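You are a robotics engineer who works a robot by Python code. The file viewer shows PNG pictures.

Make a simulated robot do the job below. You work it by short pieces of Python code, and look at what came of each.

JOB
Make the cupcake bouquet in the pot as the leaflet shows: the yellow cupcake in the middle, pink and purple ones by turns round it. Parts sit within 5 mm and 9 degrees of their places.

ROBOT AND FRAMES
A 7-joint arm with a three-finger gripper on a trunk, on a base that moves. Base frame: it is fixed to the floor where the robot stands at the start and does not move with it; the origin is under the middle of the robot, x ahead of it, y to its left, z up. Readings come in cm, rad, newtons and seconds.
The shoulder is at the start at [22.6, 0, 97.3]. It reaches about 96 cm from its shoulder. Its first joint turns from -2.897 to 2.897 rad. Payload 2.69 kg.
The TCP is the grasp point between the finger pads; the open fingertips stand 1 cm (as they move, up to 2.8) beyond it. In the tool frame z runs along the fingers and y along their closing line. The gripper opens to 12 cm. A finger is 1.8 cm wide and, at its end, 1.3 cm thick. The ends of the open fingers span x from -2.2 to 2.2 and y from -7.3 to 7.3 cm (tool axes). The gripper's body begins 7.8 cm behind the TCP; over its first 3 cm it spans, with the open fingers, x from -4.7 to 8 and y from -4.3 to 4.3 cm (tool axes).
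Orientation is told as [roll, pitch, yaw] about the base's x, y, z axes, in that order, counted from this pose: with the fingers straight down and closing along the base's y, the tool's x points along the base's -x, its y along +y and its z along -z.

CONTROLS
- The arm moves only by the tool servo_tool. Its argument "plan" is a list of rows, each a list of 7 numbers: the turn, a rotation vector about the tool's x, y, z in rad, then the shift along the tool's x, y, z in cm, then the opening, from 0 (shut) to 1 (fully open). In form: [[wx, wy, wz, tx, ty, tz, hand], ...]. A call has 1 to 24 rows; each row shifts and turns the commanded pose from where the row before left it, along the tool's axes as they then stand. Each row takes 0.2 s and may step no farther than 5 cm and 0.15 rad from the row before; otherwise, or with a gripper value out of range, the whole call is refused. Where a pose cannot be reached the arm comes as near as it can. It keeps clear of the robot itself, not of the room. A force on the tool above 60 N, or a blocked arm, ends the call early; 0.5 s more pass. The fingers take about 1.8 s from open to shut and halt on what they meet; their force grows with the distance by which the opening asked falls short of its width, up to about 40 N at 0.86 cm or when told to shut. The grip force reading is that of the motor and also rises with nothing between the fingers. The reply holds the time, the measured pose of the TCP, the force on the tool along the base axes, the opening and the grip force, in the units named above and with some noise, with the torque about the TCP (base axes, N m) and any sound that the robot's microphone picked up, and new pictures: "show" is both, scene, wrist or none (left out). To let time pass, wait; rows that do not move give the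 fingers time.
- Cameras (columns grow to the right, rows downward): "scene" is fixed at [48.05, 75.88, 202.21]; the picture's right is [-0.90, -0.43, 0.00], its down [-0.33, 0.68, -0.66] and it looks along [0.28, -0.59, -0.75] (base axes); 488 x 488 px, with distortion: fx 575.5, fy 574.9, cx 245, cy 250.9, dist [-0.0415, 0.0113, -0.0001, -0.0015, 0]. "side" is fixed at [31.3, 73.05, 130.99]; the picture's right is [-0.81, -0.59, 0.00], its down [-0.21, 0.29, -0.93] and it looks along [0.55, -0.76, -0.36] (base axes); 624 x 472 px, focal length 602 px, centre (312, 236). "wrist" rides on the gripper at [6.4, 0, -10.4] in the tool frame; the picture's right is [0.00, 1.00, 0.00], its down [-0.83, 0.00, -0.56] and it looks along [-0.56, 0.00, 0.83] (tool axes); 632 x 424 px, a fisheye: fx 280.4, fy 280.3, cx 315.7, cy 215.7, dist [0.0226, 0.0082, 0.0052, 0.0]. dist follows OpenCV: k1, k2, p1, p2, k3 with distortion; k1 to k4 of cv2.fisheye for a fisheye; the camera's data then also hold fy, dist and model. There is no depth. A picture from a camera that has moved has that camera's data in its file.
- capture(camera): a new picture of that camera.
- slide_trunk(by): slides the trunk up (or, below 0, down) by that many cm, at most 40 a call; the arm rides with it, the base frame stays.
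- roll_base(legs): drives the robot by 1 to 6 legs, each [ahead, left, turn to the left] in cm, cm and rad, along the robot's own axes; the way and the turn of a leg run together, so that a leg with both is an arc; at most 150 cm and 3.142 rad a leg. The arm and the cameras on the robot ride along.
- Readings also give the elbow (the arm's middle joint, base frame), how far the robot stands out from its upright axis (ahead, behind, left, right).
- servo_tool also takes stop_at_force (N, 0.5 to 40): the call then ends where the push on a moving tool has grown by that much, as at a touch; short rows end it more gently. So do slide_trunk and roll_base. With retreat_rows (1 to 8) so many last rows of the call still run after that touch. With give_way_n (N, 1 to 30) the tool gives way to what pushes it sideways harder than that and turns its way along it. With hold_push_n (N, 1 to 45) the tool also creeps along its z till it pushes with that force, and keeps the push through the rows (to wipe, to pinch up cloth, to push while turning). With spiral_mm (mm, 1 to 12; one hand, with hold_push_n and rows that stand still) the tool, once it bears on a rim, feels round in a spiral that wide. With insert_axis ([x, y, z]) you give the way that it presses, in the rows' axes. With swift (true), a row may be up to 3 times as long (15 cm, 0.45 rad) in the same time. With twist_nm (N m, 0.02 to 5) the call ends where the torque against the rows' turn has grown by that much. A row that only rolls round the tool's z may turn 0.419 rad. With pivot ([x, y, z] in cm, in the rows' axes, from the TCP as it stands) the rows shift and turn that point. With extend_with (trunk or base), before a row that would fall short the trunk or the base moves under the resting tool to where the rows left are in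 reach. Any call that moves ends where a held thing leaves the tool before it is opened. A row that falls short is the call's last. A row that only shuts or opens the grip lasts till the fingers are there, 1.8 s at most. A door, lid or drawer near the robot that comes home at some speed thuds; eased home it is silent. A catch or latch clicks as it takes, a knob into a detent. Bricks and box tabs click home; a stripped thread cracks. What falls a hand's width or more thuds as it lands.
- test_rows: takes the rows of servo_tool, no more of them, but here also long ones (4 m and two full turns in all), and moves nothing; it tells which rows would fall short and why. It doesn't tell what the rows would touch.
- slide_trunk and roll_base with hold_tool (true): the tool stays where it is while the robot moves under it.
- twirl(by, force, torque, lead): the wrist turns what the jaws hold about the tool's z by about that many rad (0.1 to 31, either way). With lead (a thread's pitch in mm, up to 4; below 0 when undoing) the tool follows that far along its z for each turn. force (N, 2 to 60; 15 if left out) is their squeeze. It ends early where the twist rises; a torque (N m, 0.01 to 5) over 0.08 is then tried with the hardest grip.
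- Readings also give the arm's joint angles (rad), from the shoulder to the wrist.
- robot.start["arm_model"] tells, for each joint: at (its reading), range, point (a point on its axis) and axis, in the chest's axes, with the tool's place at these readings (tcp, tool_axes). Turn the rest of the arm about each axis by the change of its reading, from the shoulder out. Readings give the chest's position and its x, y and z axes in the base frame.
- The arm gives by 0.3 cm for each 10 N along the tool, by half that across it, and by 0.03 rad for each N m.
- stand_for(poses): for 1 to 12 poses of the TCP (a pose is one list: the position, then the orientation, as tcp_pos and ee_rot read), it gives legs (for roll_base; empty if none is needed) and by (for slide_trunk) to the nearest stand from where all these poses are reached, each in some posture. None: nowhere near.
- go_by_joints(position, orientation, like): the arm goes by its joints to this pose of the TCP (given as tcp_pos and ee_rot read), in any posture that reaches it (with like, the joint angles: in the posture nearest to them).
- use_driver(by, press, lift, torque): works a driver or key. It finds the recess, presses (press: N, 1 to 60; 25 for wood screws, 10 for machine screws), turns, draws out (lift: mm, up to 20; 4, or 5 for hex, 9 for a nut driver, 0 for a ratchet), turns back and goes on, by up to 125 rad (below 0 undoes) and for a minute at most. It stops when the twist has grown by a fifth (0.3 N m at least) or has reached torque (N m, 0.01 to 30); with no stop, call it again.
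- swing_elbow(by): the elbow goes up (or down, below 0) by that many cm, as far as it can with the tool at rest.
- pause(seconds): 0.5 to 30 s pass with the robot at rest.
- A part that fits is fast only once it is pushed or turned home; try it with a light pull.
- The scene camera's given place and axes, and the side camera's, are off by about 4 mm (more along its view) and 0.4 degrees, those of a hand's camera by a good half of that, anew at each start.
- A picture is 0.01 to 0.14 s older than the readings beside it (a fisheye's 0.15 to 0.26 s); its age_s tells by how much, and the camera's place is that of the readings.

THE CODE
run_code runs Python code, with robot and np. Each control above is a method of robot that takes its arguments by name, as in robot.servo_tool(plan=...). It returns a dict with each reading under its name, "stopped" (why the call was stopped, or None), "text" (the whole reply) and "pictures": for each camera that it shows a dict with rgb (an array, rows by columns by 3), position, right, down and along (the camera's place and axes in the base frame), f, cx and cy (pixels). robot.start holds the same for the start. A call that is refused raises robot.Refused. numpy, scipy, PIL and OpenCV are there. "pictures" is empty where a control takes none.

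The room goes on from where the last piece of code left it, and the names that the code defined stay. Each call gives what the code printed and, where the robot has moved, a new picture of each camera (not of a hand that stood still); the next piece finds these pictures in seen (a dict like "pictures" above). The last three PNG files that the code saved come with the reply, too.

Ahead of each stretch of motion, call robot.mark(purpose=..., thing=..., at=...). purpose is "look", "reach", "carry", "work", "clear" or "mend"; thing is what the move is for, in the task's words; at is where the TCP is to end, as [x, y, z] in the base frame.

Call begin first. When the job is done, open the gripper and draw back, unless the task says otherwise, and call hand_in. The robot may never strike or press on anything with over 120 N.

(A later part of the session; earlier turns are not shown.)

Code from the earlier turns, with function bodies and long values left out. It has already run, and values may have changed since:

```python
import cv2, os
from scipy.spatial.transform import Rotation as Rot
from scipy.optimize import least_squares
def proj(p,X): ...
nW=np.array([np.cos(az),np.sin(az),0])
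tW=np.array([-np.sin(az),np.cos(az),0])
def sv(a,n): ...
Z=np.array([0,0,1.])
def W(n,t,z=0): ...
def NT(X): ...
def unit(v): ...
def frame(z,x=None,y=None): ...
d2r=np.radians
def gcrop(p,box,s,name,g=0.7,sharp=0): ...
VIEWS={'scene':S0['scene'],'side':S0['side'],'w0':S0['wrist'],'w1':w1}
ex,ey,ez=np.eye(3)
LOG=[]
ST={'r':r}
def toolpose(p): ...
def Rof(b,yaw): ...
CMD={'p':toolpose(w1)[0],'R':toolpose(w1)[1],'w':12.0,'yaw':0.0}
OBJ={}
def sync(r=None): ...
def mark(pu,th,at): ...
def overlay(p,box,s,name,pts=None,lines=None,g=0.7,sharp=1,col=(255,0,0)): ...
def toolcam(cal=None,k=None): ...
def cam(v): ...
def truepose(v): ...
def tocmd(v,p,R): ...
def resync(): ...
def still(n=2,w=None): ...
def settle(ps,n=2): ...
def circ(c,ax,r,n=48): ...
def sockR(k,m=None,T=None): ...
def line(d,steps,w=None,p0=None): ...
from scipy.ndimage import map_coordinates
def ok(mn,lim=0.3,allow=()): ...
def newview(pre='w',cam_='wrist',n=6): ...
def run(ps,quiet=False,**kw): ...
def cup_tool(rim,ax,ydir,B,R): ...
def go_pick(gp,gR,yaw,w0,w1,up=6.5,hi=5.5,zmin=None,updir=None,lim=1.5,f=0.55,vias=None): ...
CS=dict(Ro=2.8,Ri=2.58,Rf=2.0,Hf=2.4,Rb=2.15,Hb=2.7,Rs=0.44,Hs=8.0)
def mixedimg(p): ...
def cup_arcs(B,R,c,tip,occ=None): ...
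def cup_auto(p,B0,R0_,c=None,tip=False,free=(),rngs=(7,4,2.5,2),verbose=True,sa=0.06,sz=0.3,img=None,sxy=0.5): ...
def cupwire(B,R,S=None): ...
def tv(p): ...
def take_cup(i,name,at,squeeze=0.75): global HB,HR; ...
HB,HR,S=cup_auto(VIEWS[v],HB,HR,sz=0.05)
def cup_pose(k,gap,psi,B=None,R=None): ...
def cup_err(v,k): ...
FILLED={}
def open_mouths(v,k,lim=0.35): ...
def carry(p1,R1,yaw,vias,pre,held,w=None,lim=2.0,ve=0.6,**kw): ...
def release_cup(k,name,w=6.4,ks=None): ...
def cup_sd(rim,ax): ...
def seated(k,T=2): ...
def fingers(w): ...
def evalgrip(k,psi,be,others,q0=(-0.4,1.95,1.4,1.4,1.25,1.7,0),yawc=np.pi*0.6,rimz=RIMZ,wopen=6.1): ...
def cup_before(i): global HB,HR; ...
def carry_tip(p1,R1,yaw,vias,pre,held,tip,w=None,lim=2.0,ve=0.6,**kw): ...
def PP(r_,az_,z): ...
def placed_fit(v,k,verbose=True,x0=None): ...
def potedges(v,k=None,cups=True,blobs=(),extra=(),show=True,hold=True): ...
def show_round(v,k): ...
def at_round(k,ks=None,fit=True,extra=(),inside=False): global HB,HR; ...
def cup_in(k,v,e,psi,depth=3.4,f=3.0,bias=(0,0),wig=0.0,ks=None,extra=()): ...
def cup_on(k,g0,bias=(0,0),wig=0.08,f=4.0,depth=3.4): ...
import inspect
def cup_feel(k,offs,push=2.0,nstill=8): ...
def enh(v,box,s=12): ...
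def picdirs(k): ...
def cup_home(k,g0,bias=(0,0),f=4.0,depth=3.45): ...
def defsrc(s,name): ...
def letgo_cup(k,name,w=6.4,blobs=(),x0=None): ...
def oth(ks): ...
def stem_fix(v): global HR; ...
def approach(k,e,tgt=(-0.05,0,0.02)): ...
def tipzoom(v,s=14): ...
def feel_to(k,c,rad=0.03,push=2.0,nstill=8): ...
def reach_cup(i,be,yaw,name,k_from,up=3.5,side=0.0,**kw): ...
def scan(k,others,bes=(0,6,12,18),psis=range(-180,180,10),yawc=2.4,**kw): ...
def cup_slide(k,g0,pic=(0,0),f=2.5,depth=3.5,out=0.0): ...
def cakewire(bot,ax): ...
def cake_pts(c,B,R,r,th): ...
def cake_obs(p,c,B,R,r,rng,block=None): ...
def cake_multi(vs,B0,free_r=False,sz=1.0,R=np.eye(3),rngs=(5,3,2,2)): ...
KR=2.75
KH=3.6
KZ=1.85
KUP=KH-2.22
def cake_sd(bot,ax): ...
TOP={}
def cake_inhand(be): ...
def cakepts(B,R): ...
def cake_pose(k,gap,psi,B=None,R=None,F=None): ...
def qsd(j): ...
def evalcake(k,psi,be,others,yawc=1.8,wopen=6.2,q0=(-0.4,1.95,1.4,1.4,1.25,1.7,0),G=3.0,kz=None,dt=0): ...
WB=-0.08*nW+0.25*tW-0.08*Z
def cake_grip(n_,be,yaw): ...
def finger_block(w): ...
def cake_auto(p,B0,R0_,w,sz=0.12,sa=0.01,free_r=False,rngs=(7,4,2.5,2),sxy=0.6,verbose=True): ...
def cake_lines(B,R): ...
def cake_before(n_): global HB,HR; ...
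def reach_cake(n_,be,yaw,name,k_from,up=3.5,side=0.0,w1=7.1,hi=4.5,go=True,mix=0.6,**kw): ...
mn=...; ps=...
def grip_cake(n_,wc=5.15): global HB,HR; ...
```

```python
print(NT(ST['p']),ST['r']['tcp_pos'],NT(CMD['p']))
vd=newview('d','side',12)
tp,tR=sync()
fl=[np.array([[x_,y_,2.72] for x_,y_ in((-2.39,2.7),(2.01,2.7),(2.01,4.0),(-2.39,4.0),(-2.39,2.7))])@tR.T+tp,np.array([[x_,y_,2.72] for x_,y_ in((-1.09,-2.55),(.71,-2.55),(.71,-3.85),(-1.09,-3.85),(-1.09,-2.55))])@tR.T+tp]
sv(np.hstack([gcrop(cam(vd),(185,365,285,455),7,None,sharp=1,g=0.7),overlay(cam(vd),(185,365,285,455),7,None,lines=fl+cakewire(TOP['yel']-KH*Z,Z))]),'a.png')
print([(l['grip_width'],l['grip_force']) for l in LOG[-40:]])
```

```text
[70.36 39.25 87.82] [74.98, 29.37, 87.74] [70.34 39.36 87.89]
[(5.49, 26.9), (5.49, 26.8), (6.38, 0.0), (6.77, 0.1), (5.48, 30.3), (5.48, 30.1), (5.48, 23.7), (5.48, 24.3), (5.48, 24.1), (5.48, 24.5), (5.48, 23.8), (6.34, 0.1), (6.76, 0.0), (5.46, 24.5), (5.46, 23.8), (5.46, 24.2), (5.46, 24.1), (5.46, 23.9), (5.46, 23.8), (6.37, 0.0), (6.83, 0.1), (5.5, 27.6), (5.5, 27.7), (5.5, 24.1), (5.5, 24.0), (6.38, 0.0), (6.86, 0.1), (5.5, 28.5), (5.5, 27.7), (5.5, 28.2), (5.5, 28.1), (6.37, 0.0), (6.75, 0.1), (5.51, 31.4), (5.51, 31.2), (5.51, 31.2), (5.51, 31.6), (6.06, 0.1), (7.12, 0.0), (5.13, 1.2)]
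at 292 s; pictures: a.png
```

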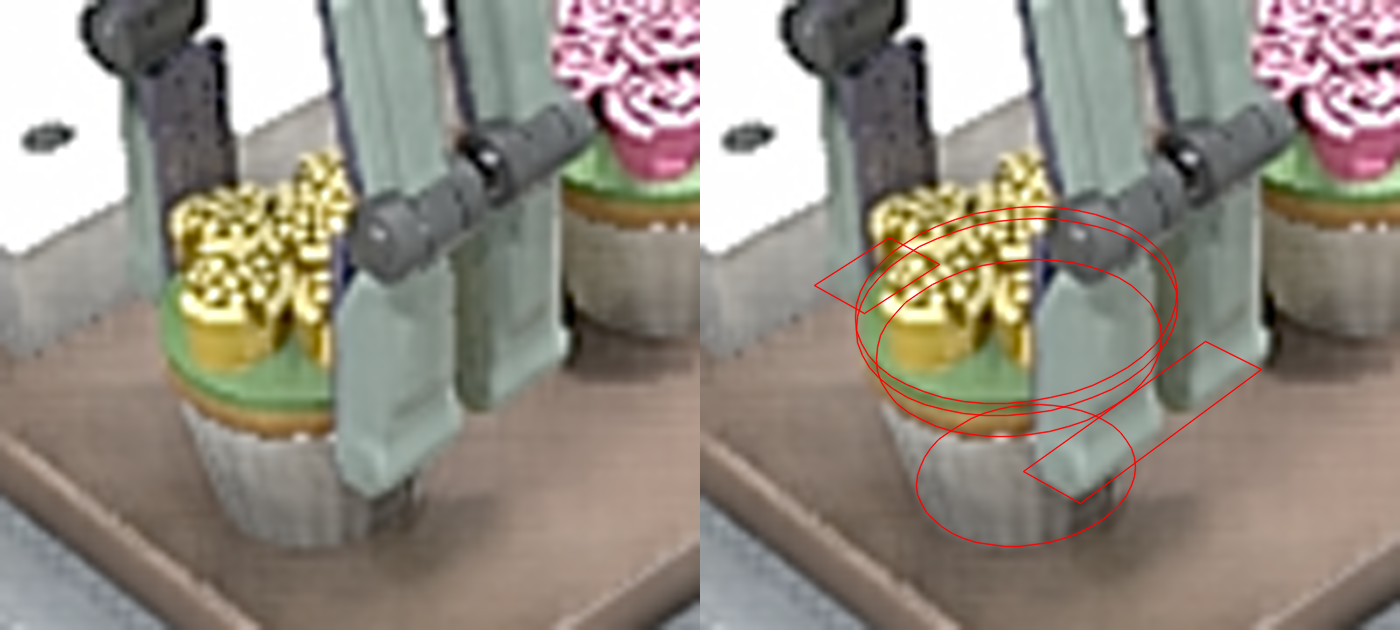

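```python
resync(); run(still(3,4.9),quiet=True); r=ST['r']; print(r['grip_width'],r['grip_force'],r['contact_force'])
```

```text
4.87 2.1 [-0.1, -0.2, 0.3]
at 293 s; pictures: scene, wrist, side
```

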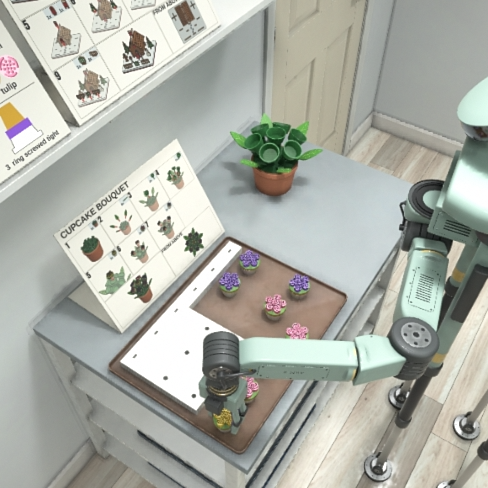

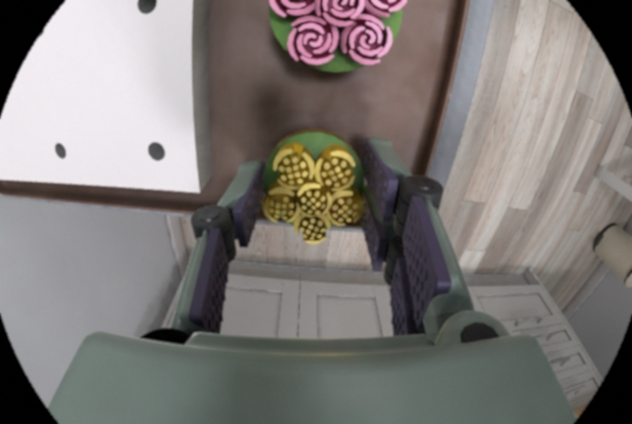

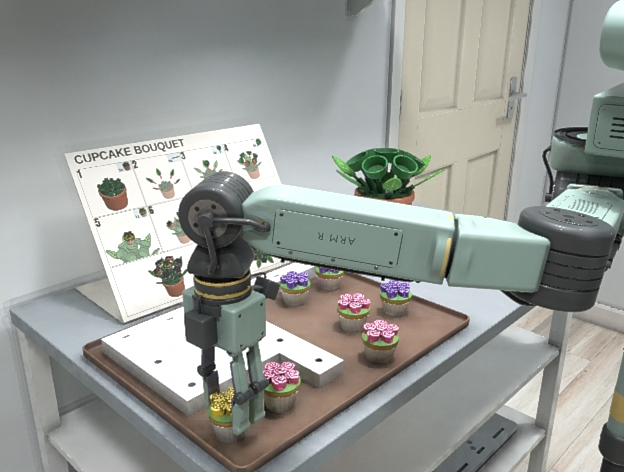

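```python
v=newview(); print(v,list(VIEWS)[-5:])
va=[x for x in VIEWS if x[0]=='w'][-2]
sv(np.vstack([gcrop(cam(x),(190,115,450,285),5,None,sharp=1,g=0.6)[:600] for x in(va,v)]),'a.png')
vd2=newview('d','side',12)
sv(np.hstack([gcrop(cam(x),(185,365,285,455),7,None,sharp=1,g=0.7) for x in(vd,vd2)]),'b.png')
```

```text
w69 ['d9', 'w66', 'w67', 'd68', 'w69']
at 293 s; pictures: a.png, b.png
```

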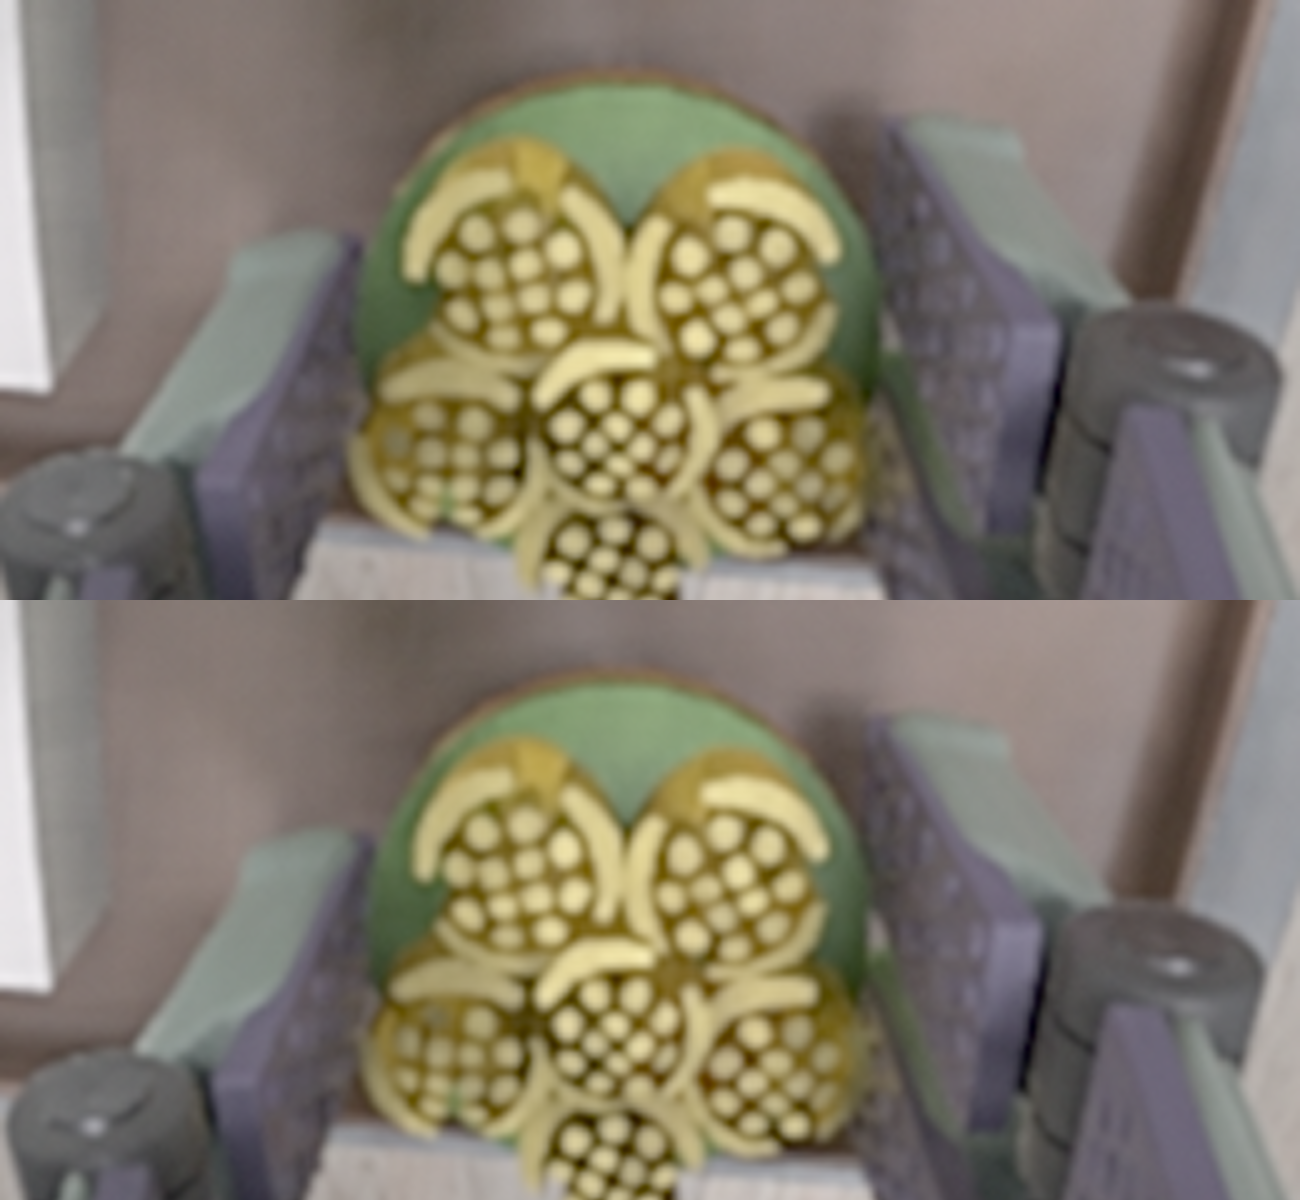

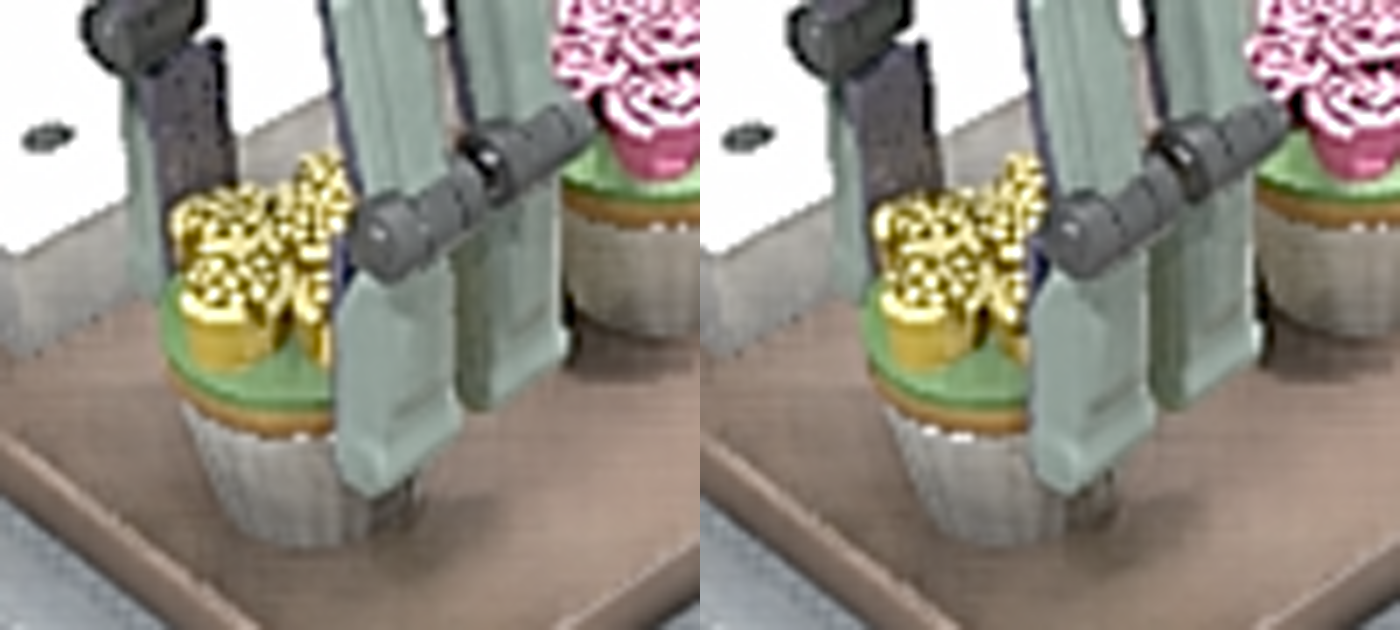

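```python
def cake_auto(p,B0,R0_,w,sz=0.12,sa=0.01,rngs=(7,4,2.5,2),sxy=0.6,verbose=True,sy=1.0):
    c=toolcam(); x=np.zeros(6); blk=finger_block(w)
    rot=lambda x:R0_@Rot.from_rotvec([x[3],x[4],0]).as_matrix()
    mk=lambda x:(B0+x[:3],rot(x)@np.diag([1,sy+x[5],1]),KR)
    for rng in rngs:
        B,R,r_=mk(x); th,E,nr,wt=cake_obs(p,c,B,R,r_,rng,blk)
        f=lambda x:np.r_[((proj(c,cake_pts(c,*mk(x),th)[0])-E)*nr).sum(1)*wt/0.6,x[:3]/sxy,x[:3]@R0_[:,2]/sz,x[3:5]/sa,x[5]/(0.03 if sy<1 else 1e-4)]
        s=least_squares(f,x,loss='cauchy',f_scale=1.5 if rng<5 else 4,x_scale=[.1,.1,.1,.01,.01,.02]); x=s.x
    B,R=B0+x[:3],rot(x); ST['sy']=sy+x[5]
    if verbose: print('cake top',B,'beta %.1f side %.1f sy %.3f'%(np.degrees(np.arctan2(-R[0,2],-R[2,2])),np.degrees(R[1,2]),sy+x[5]),'n',int((wt>.3).sum()),'med %.2f'%np.median(np.abs(s.fun[:len(th)][wt>.3])*.6))
    return B,R
def cake_lines(B,R):
    th=np.linspace(0,2*np.pi,60); o=np.c_[np.cos(th),ST.get('sy',1)*np.sin(th),0*th]@R.T
    return [B+(h-KH)*R[:,2]+r_*o for h,r_ in((0,1.9),(3.35,KR),(3.6,KR))]
HB,HR=cake_auto(VIEWS[v],np.array([-0.19,0.09,1.87]),cake_inhand(0)[1],4.9,sz=0.05,rngs=(4,2.5,2),sy=0.9)
k=None; mark('carry','yellow cupcake',cake_pose(None,0,d2r(88))[0]); OBJ.pop('yel'); resync()
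r=run(settle(line(Z,[0.25,0.5,0.9,1.1,0.7]),3),quiet=True); print(r['grip_width'],r['grip_force'],r['text'].split('mean force:')[1][:22])
v=newview(); B,R=cake_auto(VIEWS[v],HB,HR,4.9,sz=0.1,rngs=(4,2.5,2),sy=0.9)
overlay(tv(VIEWS[v]),(210,70,420,260),4.5,'a.png',lines=cake_lines(B,R),g=0.8);
```

```text
cake top [-0.22  0.08  1.87] beta 0.0 side -0.0 sy 0.933 n 38 med 0.07
4.87 1.2  [-0.25, -0.03, -0.34]
cake top [-0.22  0.08  1.86] beta 0.1 side -0.1 sy 0.920 n 40 med 0.12
at 294 s; pictures: scene, wrist, side, a.png
```

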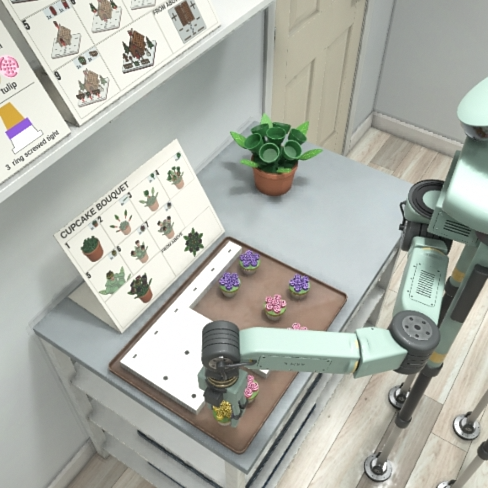

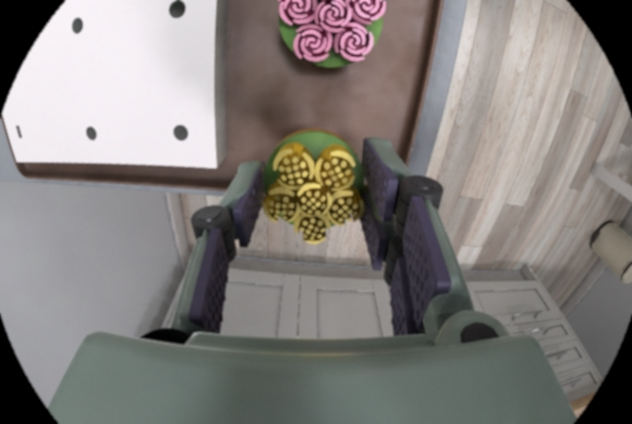

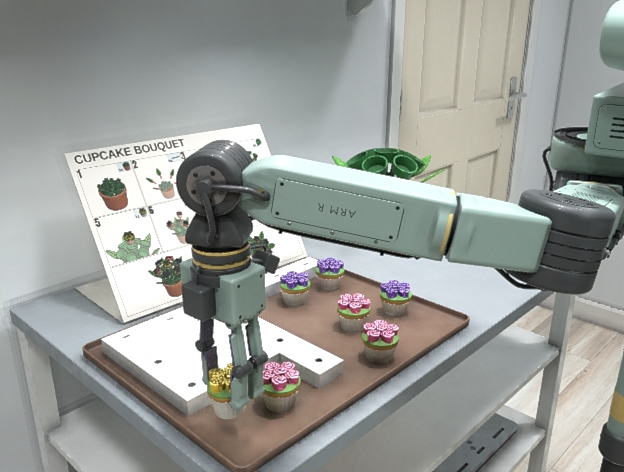

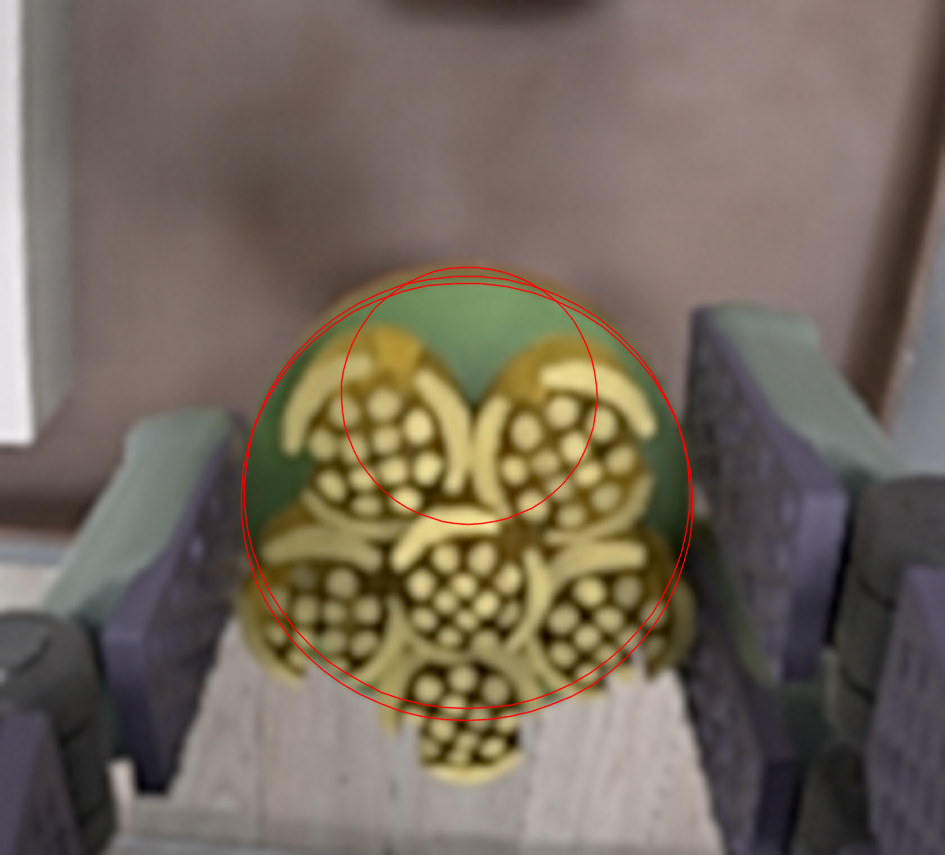

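```python
def cake_view(k,fit=True,hold=True):
    global HB,HR
    v=newview(); p=VIEWS[v]
    potview2(v,hold)
    pt,Rt=truepose(v); rim,a=FILLED[k]; E=pt+Rt@(HB-KH*HR[:,2]); b=Rt@HR[:,2]
    t=sockR(k)[2]; t=unit(t-(t@a)*a); n=np.cross(a,t); fl=rim-2.22*a
    e=((E-fl)@a,(E-fl)@t,(E-fl)@n,57.3*b@t,57.3*b@n); print('base: gap %.2f, side %.2f, normal %.2f; tilt side %.1f normal %.1f'%e)
    ls=[circ(r_,a_,CS['Ro']) for r_,a_ in FILLED.values()]+[L@Rt.T+pt for L in cake_lines(HB,HR)]
    sv(overlay(cam(v),(140,0,490,290),3.4,None,lines=ls,g=0.75),'a.png'); return v,e
def potview2(v,hold=True):
    p=VIEWS[v]; pt,Rt=toolpose(p)
    if hold: OBJ['qheld']=cake_sd(pt+Rt@(HB-KH*HR[:,2]),Rt@HR[:,2])
    try: potedges(v,'no',hold=False)
    finally: OBJ.pop('qheld',None)
HB,HR=B,R
p1,R1=cake_pose(None,3.0,d2r(88)); tip=HB-KH*HR[:,2]; tp0=NT(CMD['p']+CMD['R']@tip); print(tp0,NT(p1))
ps,mn=carry_tip(p1,R1,d2r(88),[(W(71.5,36,91),0.03),(W(84,5,100),0.45),(PP(10,125,103.3),0.9)],[0.7*Z],cakepts(HB,HR),tip,lim=2.5)
if ok(mn,lim=0.6):
    r=run(ps); v,e=cake_view(None)
```

```text
[70.21 39.45 85.82] [102.28 -33.27 107.54]
speed x1.16
24 rows; ikerr 0.00 q_end [-0.38  2.04  1.35  1.43  1.14  1.83  0.45] margin [1.05 0.04 1.13 0.63 1.41 0.17 0.94] elbow z min 110 near: [('held-uNone', 0.8, 20), ('arm-shelf', 1.2, 18), ('held-u2', 2.1, 18), ('held-u1', 2.2, 18)]
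t 299.3 stop:  | tcp [102.17 -33.26 107.91] F [0.2, -0.7, -0.5] w 4.87 gf 1.5 q [-0.39  2.05  1.35  1.42  1.13  1.83  0.45] el [ 81.1   -6.14 120.76] trunk 0.2
    ['mean force: [0.14, 0.03, -0.37]']
    off cmd (n,t,z) [0.06 0.18 0.35] deg [-0.09 -0.06  0.05]
    servo err [0.06 0.18 0.35] [-0.09 -0.06  0.05]
w72 ex [ 0.28  0.08  0.26 -0.03 -0.08 -0.03] n 281 med 0.82
base: gap 3.09, side -0.10, normal -0.01; tilt side 0.0 normal 0.0
at 299 s; pictures: scene, wrist, side, a.png
```

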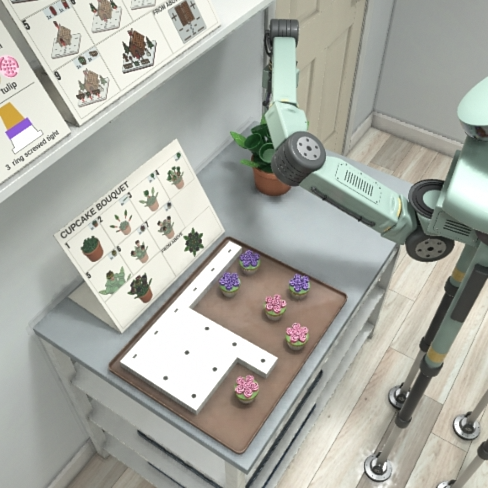

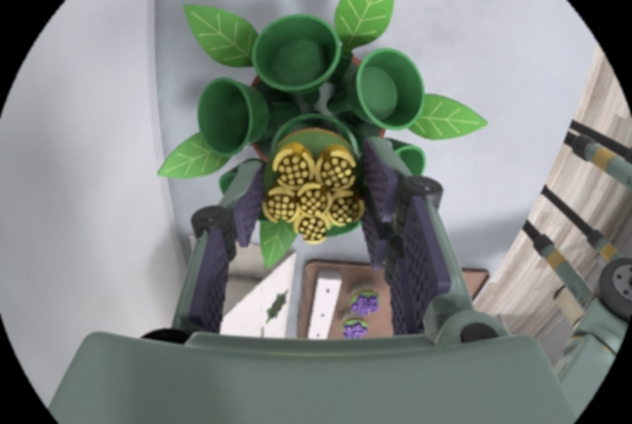

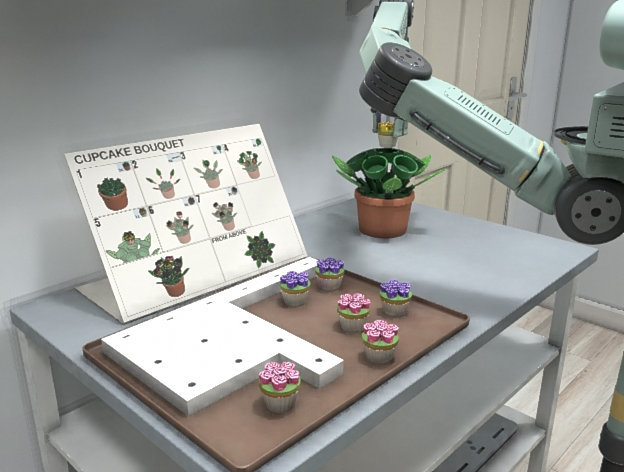

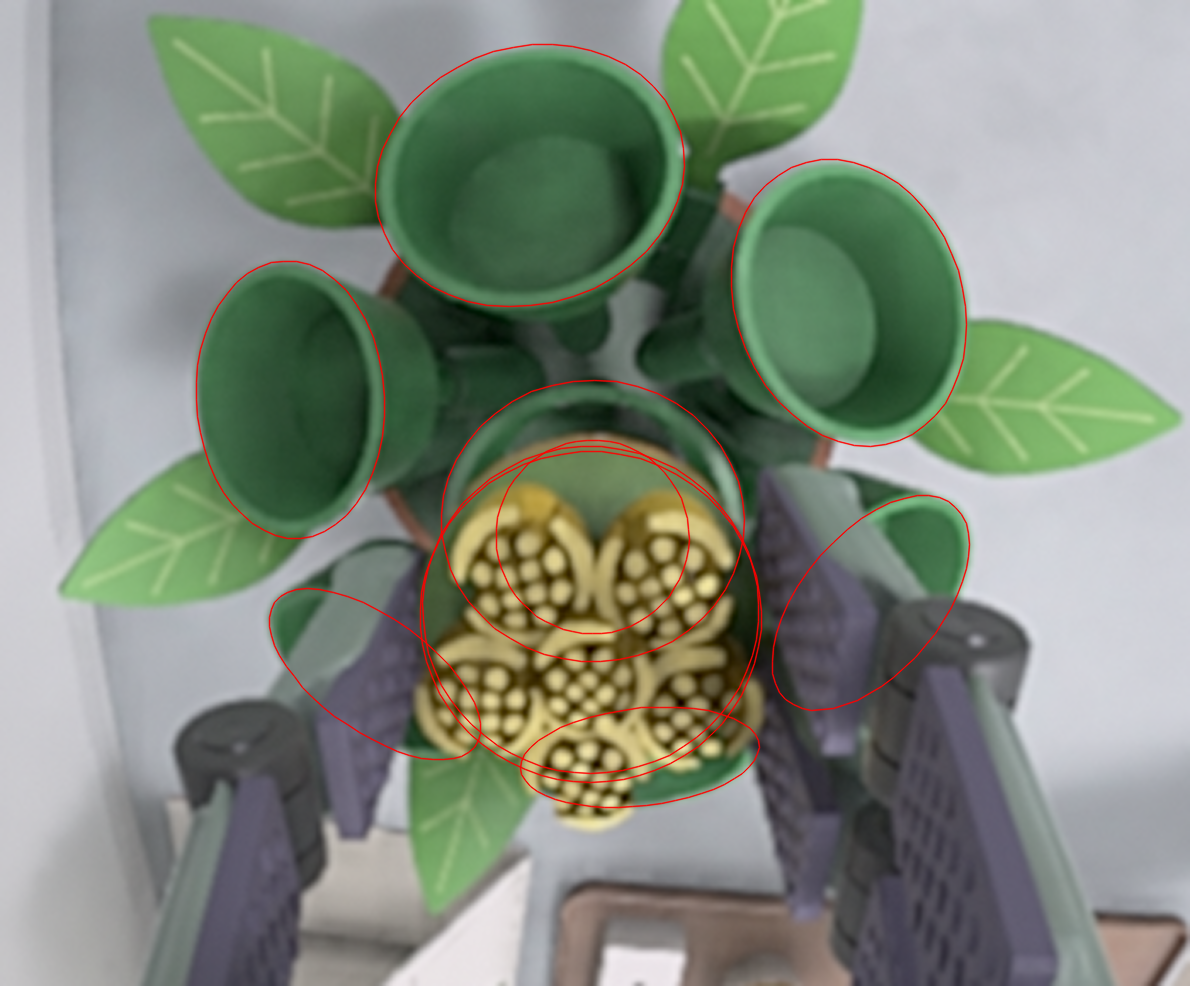

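```python
def cake_down(k,v,e,psi,end=-0.05,f=2.5,bias=(0,0)):
    resync(); a=FILLED[k][1]; t=sockR(k)[2]; t=unit(t-(t@a)*a); n=np.cross(a,t); ps=[]; p0=CMD['p'].copy(); R0_=CMD['R'].copy()
    p1,R1=cake_pose(k,end,psi); p1,R1=tocmd(v,p1+bias[0]*t+bias[1]*n,R1); d=p1-p0; da=(d@a)*a; dl=d-da; rv=Rot.from_matrix(R1@R0_.T).as_rotvec()
    for s in(.1,.25,.41,.57,.71,.82,.9,.96,1):
        u=min(1,s*3); ps.append(dict(CMD,p=p0+s*da+u*dl,R=Rot.from_rotvec(u*rv).as_matrix()@R0_))
    r=run(settle(ps,3),stop_at_force=f,quiet=True); print(r['grip_width'],r['grip_force'],r['text'].split('mean force:')[1][:22] if 'mean force' in r['text'] else r['contact_force'])
    if r['stopped']: ST['r']=robot.pause(seconds=0.5)
    return cake_view(k)
v,e=cake_down(None,v,e,d2r(88))
vd=newview('d','side',8); u0=proj(cam(vd),FILLED[None][0])[0].astype(int); sv(gcrop(cam(vd),(u0[0]-45,u0[1]-45,u0[0]+45,u0[1]+35),9,None,sharp=1,g=0.7),'b.png')
```

```text
4.87 1.6  [-0.05, 0.11, -0.33]

w73 ex [ 0.25 -0.08  0.32  0.01 -0.11 -0.06] n 310 med 0.83
base: gap -0.08, side 0.01, normal -0.09; tilt side -0.0 normal -0.1
at 302 s; pictures: scene, wrist, side, a.png, b.png
```

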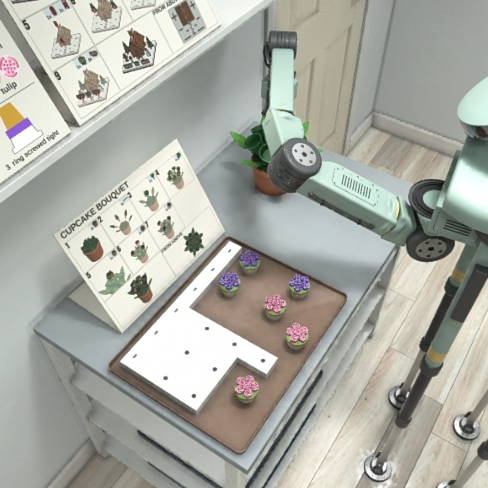

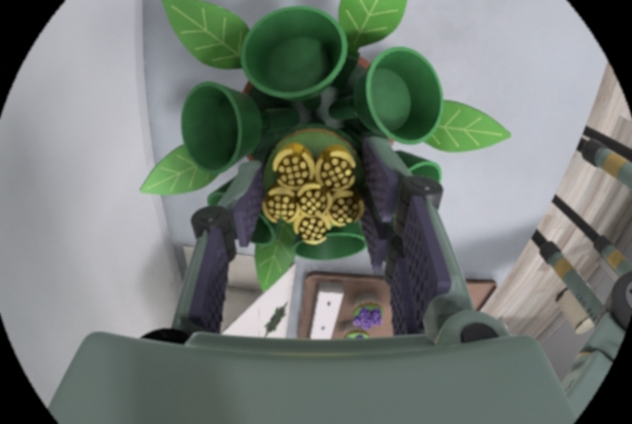

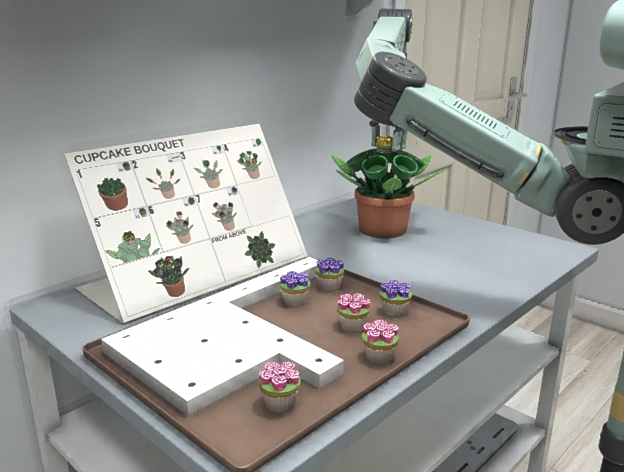

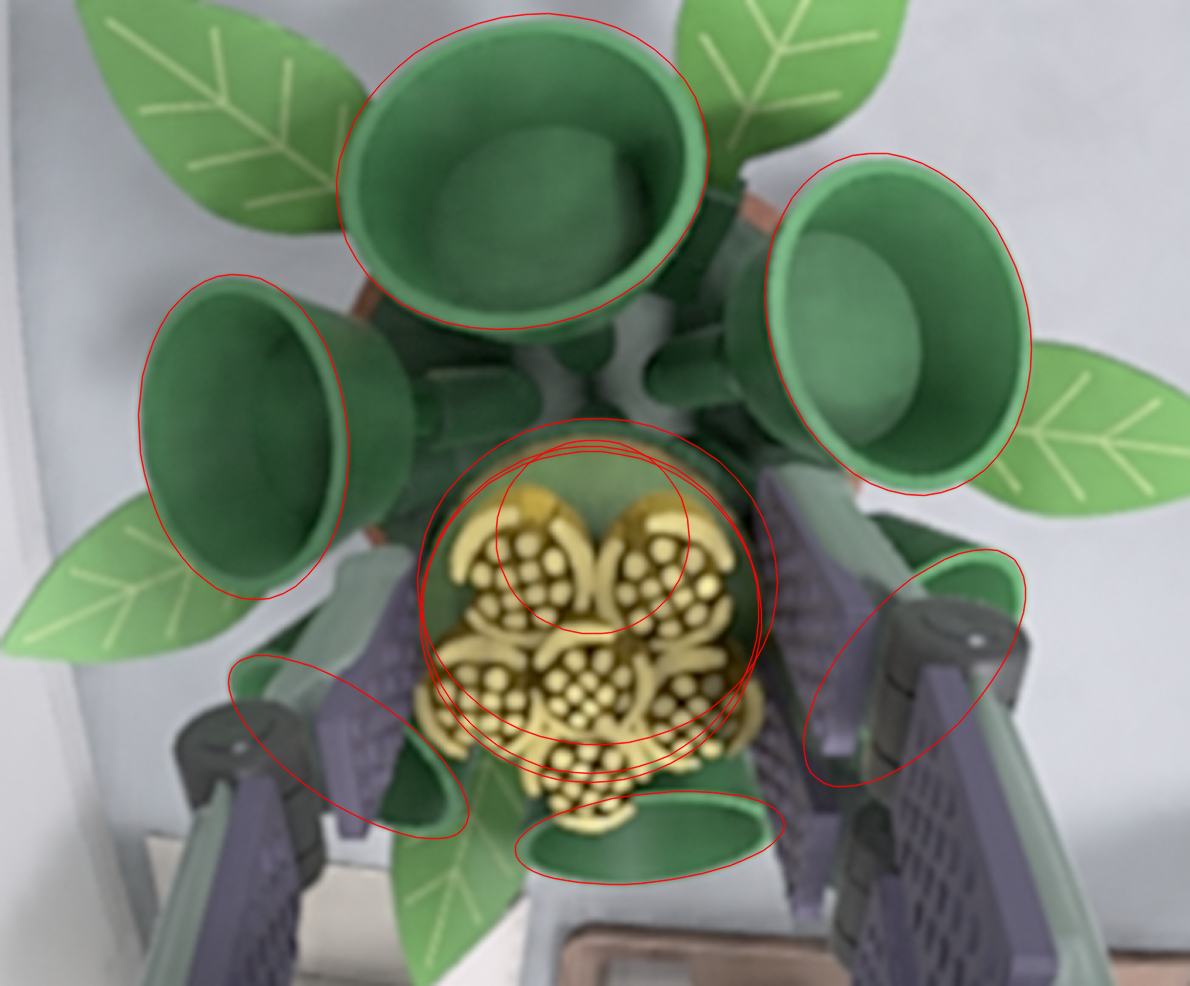

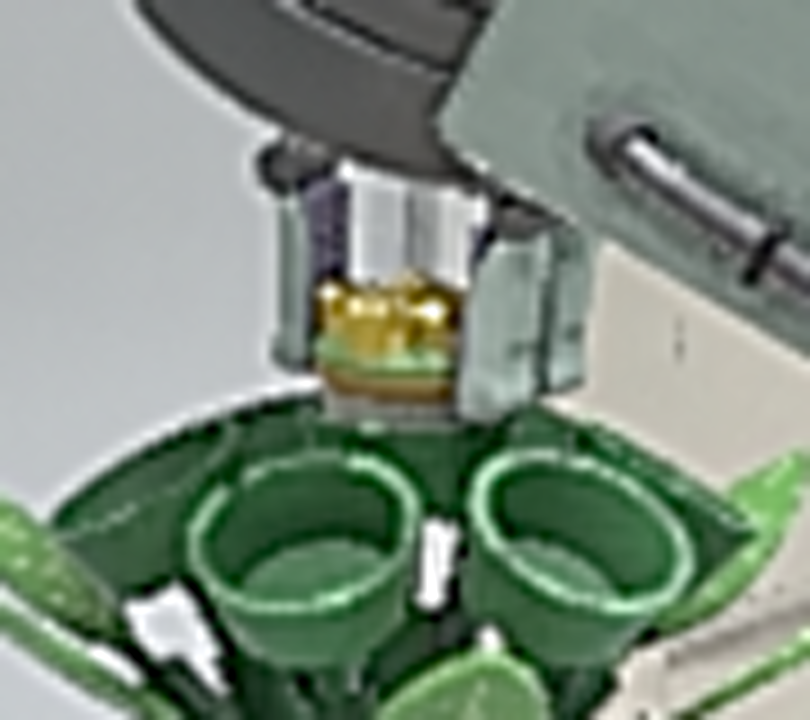

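```python
def cake_release(k,name,down=0.0,w=6.3):
    resync(); a=FILLED[k][1]
    if down: r=run(settle(line(-a,[down*.6,down*.4]),2),stop_at_force=2.5,quiet=True); print('down',r['contact_force'],r['text'].split('mean force:')[1][:22] if 'mean force' in r['text'] else '')
    mark('clear',name,CMD['p']+4*a); r=run(still(4,w),quiet=True); print(r['grip_width'],r['grip_force'])
    OBJ[f'q{k}']=qsd(k); v=newview(); potview2(v,False); pt,Rt=truepose(v); rim,a=FILLED[k]
    B0=Rt.T@(rim+KUP*a-pt); B,R=cake_auto(VIEWS[v],B0,frame(Rt.T@a,y=ey),w,sz=0.3,sa=0.03,rngs=(5,3,2,2)); top=pt+Rt@B; t=sockR(k)[2]; t=unit(t-(t@a)*a); n=np.cross(a,t); b=Rt@R[:,2]
    print('icing top over rim %.2f, side %.2f normal %.2f, tilt %.1f %.1f; moved in hand'%((top-rim)@a,(top-rim)@t,(top-rim)@n,57.3*b@t,57.3*b@n),B-HB)
    ls=[circ(r_,a_,CS['Ro']) for r_,a_ in FILLED.values()]+[L@Rt.T+pt for L in cake_lines(B,R)[1:]]
    sv(overlay(cam(v),(140,0,490,290),3.4,None,lines=ls,g=0.75),'a.png')
    vd=newview('d','side',8); u0=proj(cam(vd),FILLED[None][0])[0].astype(int); sv(gcrop(cam(vd),(u0[0]-55,u0[1]-40,u0[0]+55,u0[1]+40),8,None,sharp=1,g=0.7),'b.png')
    return v
v=cake_release(None,'yellow cupcake',down=0.33)
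```

```text
t 303.0 stop: stopped in row 3: the force on the tool changed by as much a | tcp [102.2  -33.15 104.52] F [-0.1, 0.6, -0.2] w 4.87 gf 1.6 q [-0.41  2.01  1.38  1.49  1.16  1.78  0.43] el [ 81.54  -4.97 119.24] trunk 0.3
    off cmd (n,t,z) [ 0.02 -0.09  0.09] deg [ 0.06 -0.09  0.02]
down [-0.1, 0.6, -0.2] 
6.27 0.1
w75 ex [ 0.17  0.01  0.16  0.02 -0.04 -0.13] n 300 med 0.87
cake top [-0.05  0.08  0.83] beta -1.5 side -1.5 sy 1.000 n 42 med 0.24
icing top over rim 2.24, side -0.19 normal -0.05, tilt -1.4 -1.5; moved in hand [ 0.17 -0.   -1.04]
at 304 s; pictures: scene, wrist, side, a.png, b.png
```

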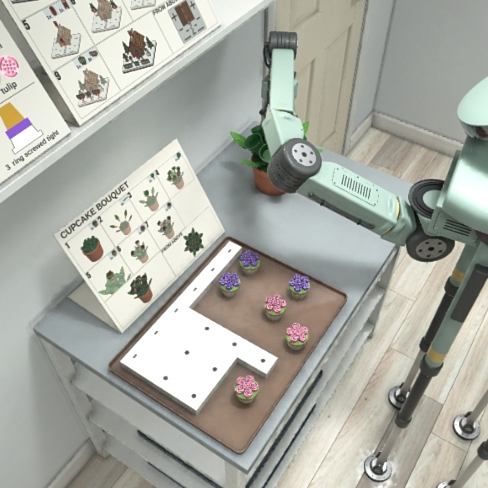

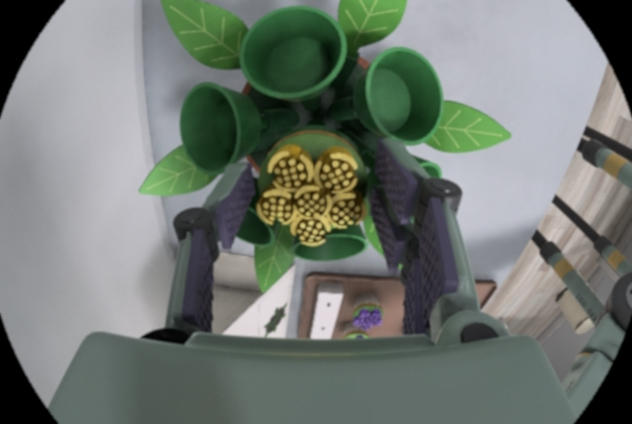

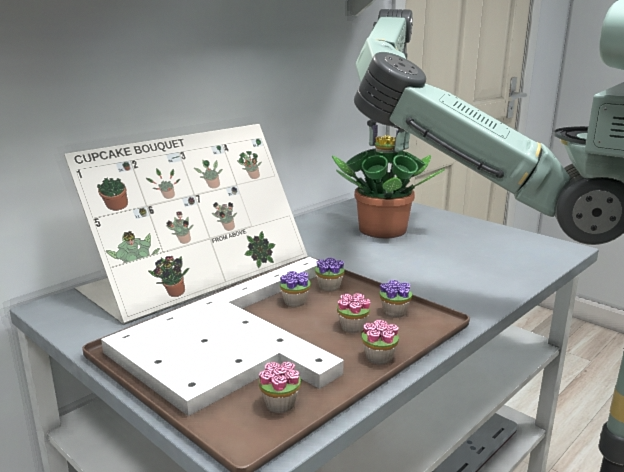

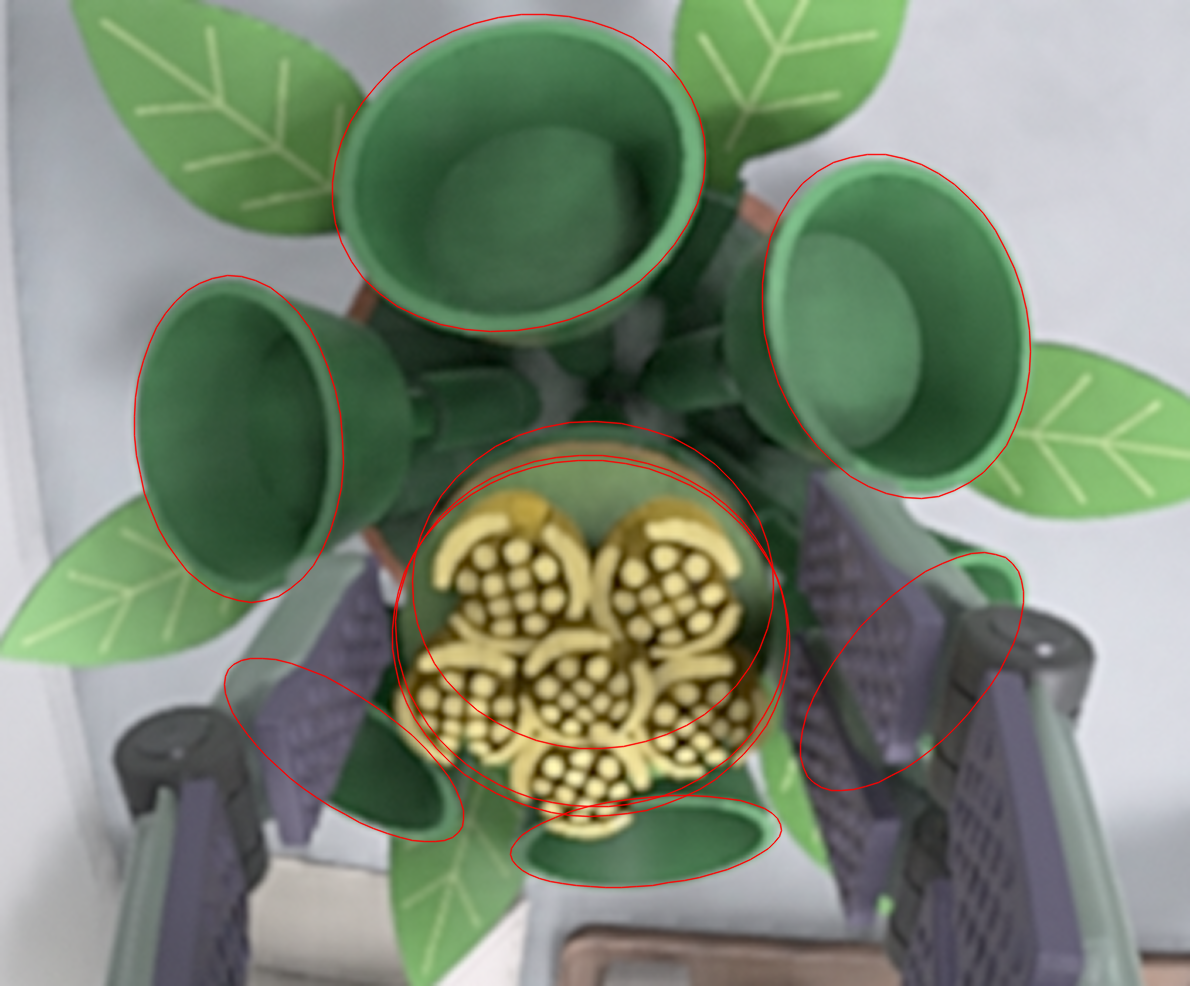

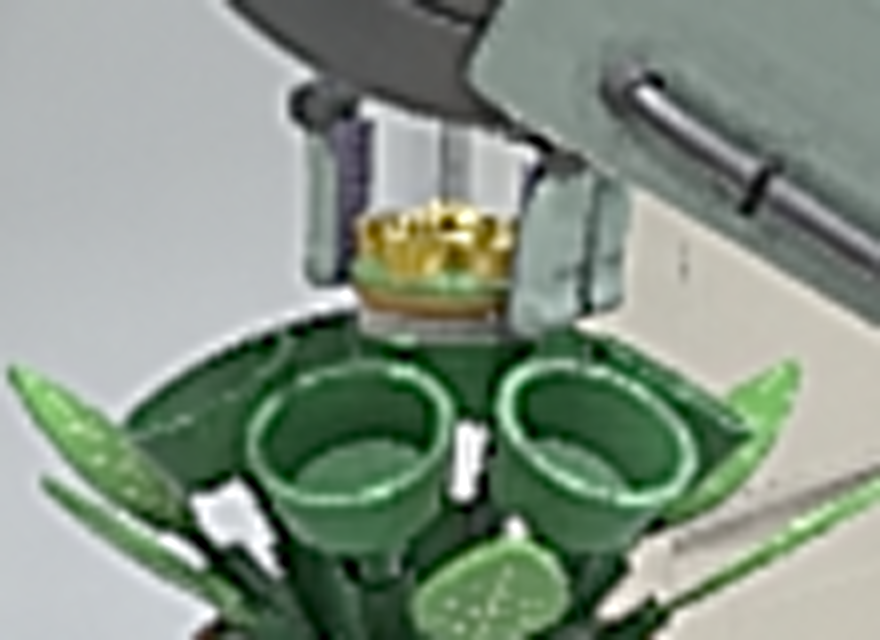

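```python
def rectify(v,B,R,h=1.45,S=3.2,N=240):
    g=np.linspace(-S,S,N); X,Y=np.meshgrid(g,g); P=B+h*R[:,2]+X.reshape(-1,1)*ey+Y.reshape(-1,1)*np.cross(ey,R[:,2])*np.sign(np.cross(ey,R[:,2])[0])*-1
    uv=proj(toolcam(),P); I=VIEWS[v]['rgb'].astype(np.float32)
    return np.stack([map_coordinates(I[...,c_],[uv[:,1],uv[:,0]],order=3).reshape(N,N) for c_ in range(3)],-1)
def reg(A,Bm):
    f=lambda I:(lambda g:(g-cv2.GaussianBlur(g,(0,0),6))/(cv2.GaussianBlur(g,(0,0),6)+20))(I[...,0].astype(np.float32))
    N=A.shape[0]; yy,xx=np.mgrid[:N,:N]; mask=((np.hypot(xx-N/2,yy-N/2)<N*0.36)*255).astype(np.uint8); best=None
    for sx in(1,.95,.9):
      for dx in(-6,0,6):
        for dy in(-6,0,6):
            M=np.array([[sx,0,N/2*(1-sx)+dx],[0,1,dy]],np.float32)
            try: cc,M=cv2.findTransformECC(f(A),f(Bm),M,cv2.MOTION_AFFINE,(3,60,1e-5),mask,5)
            except cv2.error: continue
            if best is None or cc>best[0]: best=(cc,M)
    return best
v=newview(); Rz=cake_inhand(0)[1]
ims={'w66':rectify('w66',np.array([-0.06,-0.26,1.67]),Rz)}
for x in('w67','w69','w73',v): ims[x]=rectify(x,np.array([-0.2,0.08,1.85]),Rz)
for x in list(ims)[1:]:
    cc,M=reg(ims['w66'],ims[x]); print(x,round(cc,2),M.ravel().round(3),'aspect %.3f'%(M[0,0]/M[1,1]))
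sv(np.clip(np.hstack(list(ims.values()))*1.3,0,255).astype(np.uint8),'a.png')
```

```text
w67 0.95 [ 0.97  0.    3.85 -0.    1.    0.79] aspect 0.968
w69 0.95 [ 0.92  0.01  8.89 -0.    1.    0.78] aspect 0.922
w73 0.87 [ 0.93  0.01  8.71 -0.    1.    1.23] aspect 0.924
w77 0.9 [ 1.01  0.01 -3.82  0.    1.01  3.65] aspect 1.001
at 304 s; pictures: a.png
```

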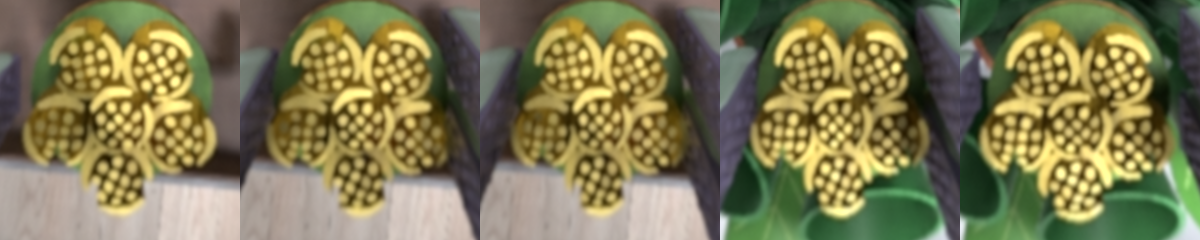

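```python
KUP=1.45; KZ=1.9
def qsd(j): rim,a=FILLED[j]; return cake_sd(rim+(KUP-KH)*a,a)
OBJ['qNone']=qsd(None)
ps,mn=reach_cake('pk3',28,72,'pink cupcake 1',None,up=3.6,mix=0.0,vias=[(W(96,-23,108.3),0.15),(W(77,10,99),0.7)],go=False,lim=2.5)
print([ (NT(p_['p']).round(1).tolist(),round(float(p_['w']),1)) for p_ in ps[:5]],NT(CMD['p']))
```

```text
speed x1.10
24 rows; ikerr 0.00 q_end [-2.1   1.63  1.47  2.11  1.93  1.48  1.85] margin [0.77 0.12 1.1  0.27 0.92 0.09 1.12] elbow z min 105 near: [('fing-qNone', 0.4, 0), ('fing-pk3', 0.7, 20), ('fing-uNone', 1.2, 0), ('fing-u2', 1.4, 0), ('fing-u3', 1.4, 0), ('arm-shelf', 1.4, 1), ('fing-u5', 1.5, 0), ('fing-u0', 2.0, 0), ('fing-foam', 2.0, 20), ('fing-table', 2.1, 20)]
[([102.3, -33.1, 106.0], 6.3), ([101.9, -32.6, 108.2], 6.4), ([99.7, -29.1, 108.3], 6.7), ([97.3, -25.2, 108.3], 7.0), ([94.9, -21.3, 108.3], 7.1)] [102.34 -33.08 104.54]
at 304 s; pictures: none, as the robot has not moved
```

```python
print(reach_cake('pk3',28,72,'pink cupcake 1',None,up=3.6,mix=0.0,vias=[(W(96,-23,108.3),0.15),(W(77,10,99),0.7)]))
```

```text
speed x1.10
24 rows; ikerr 0.00 q_end [-2.1   1.63  1.47  2.11  1.93  1.48  1.85] margin [0.77 0.12 1.1  0.27 0.92 0.09 1.12] elbow z min 105 near: [('fing-qNone', 0.4, 0), ('fing-pk3', 0.7, 20), ('fing-uNone', 1.2, 0), ('fing-u2', 1.4, 0), ('fing-u3', 1.4, 0), ('arm-shelf', 1.4, 1), ('fing-u5', 1.5, 0)]
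t 309.3 stop:  | tcp [69.64 30.08 87.47] F [-0.2, -1.0, -1.1] w 7.09 gf 0.0 q [-2.09  1.52  1.4   2.12  1.99  1.59  1.9 ] el [ 32.69  12.19 101.71] trunk 0.3
    ['mean force: [-0.2, 0.11, -0.19]']
    off cmd (n,t,z) [-0.13 -0.03 -0.22] deg [-0.06 -0.19  0.04]
    servo err [-0.13 -0.03 -0.22] [-0.06 -0.19  0.04]
cake top [-0.57 -0.26  1.93] beta 27.6 side -0.6 sy 1.000 n 62 med 0.12
   expected [-0.34 -0.04  1.73] w78
True
at 309 s; pictures: scene, wrist, side, a.png
```

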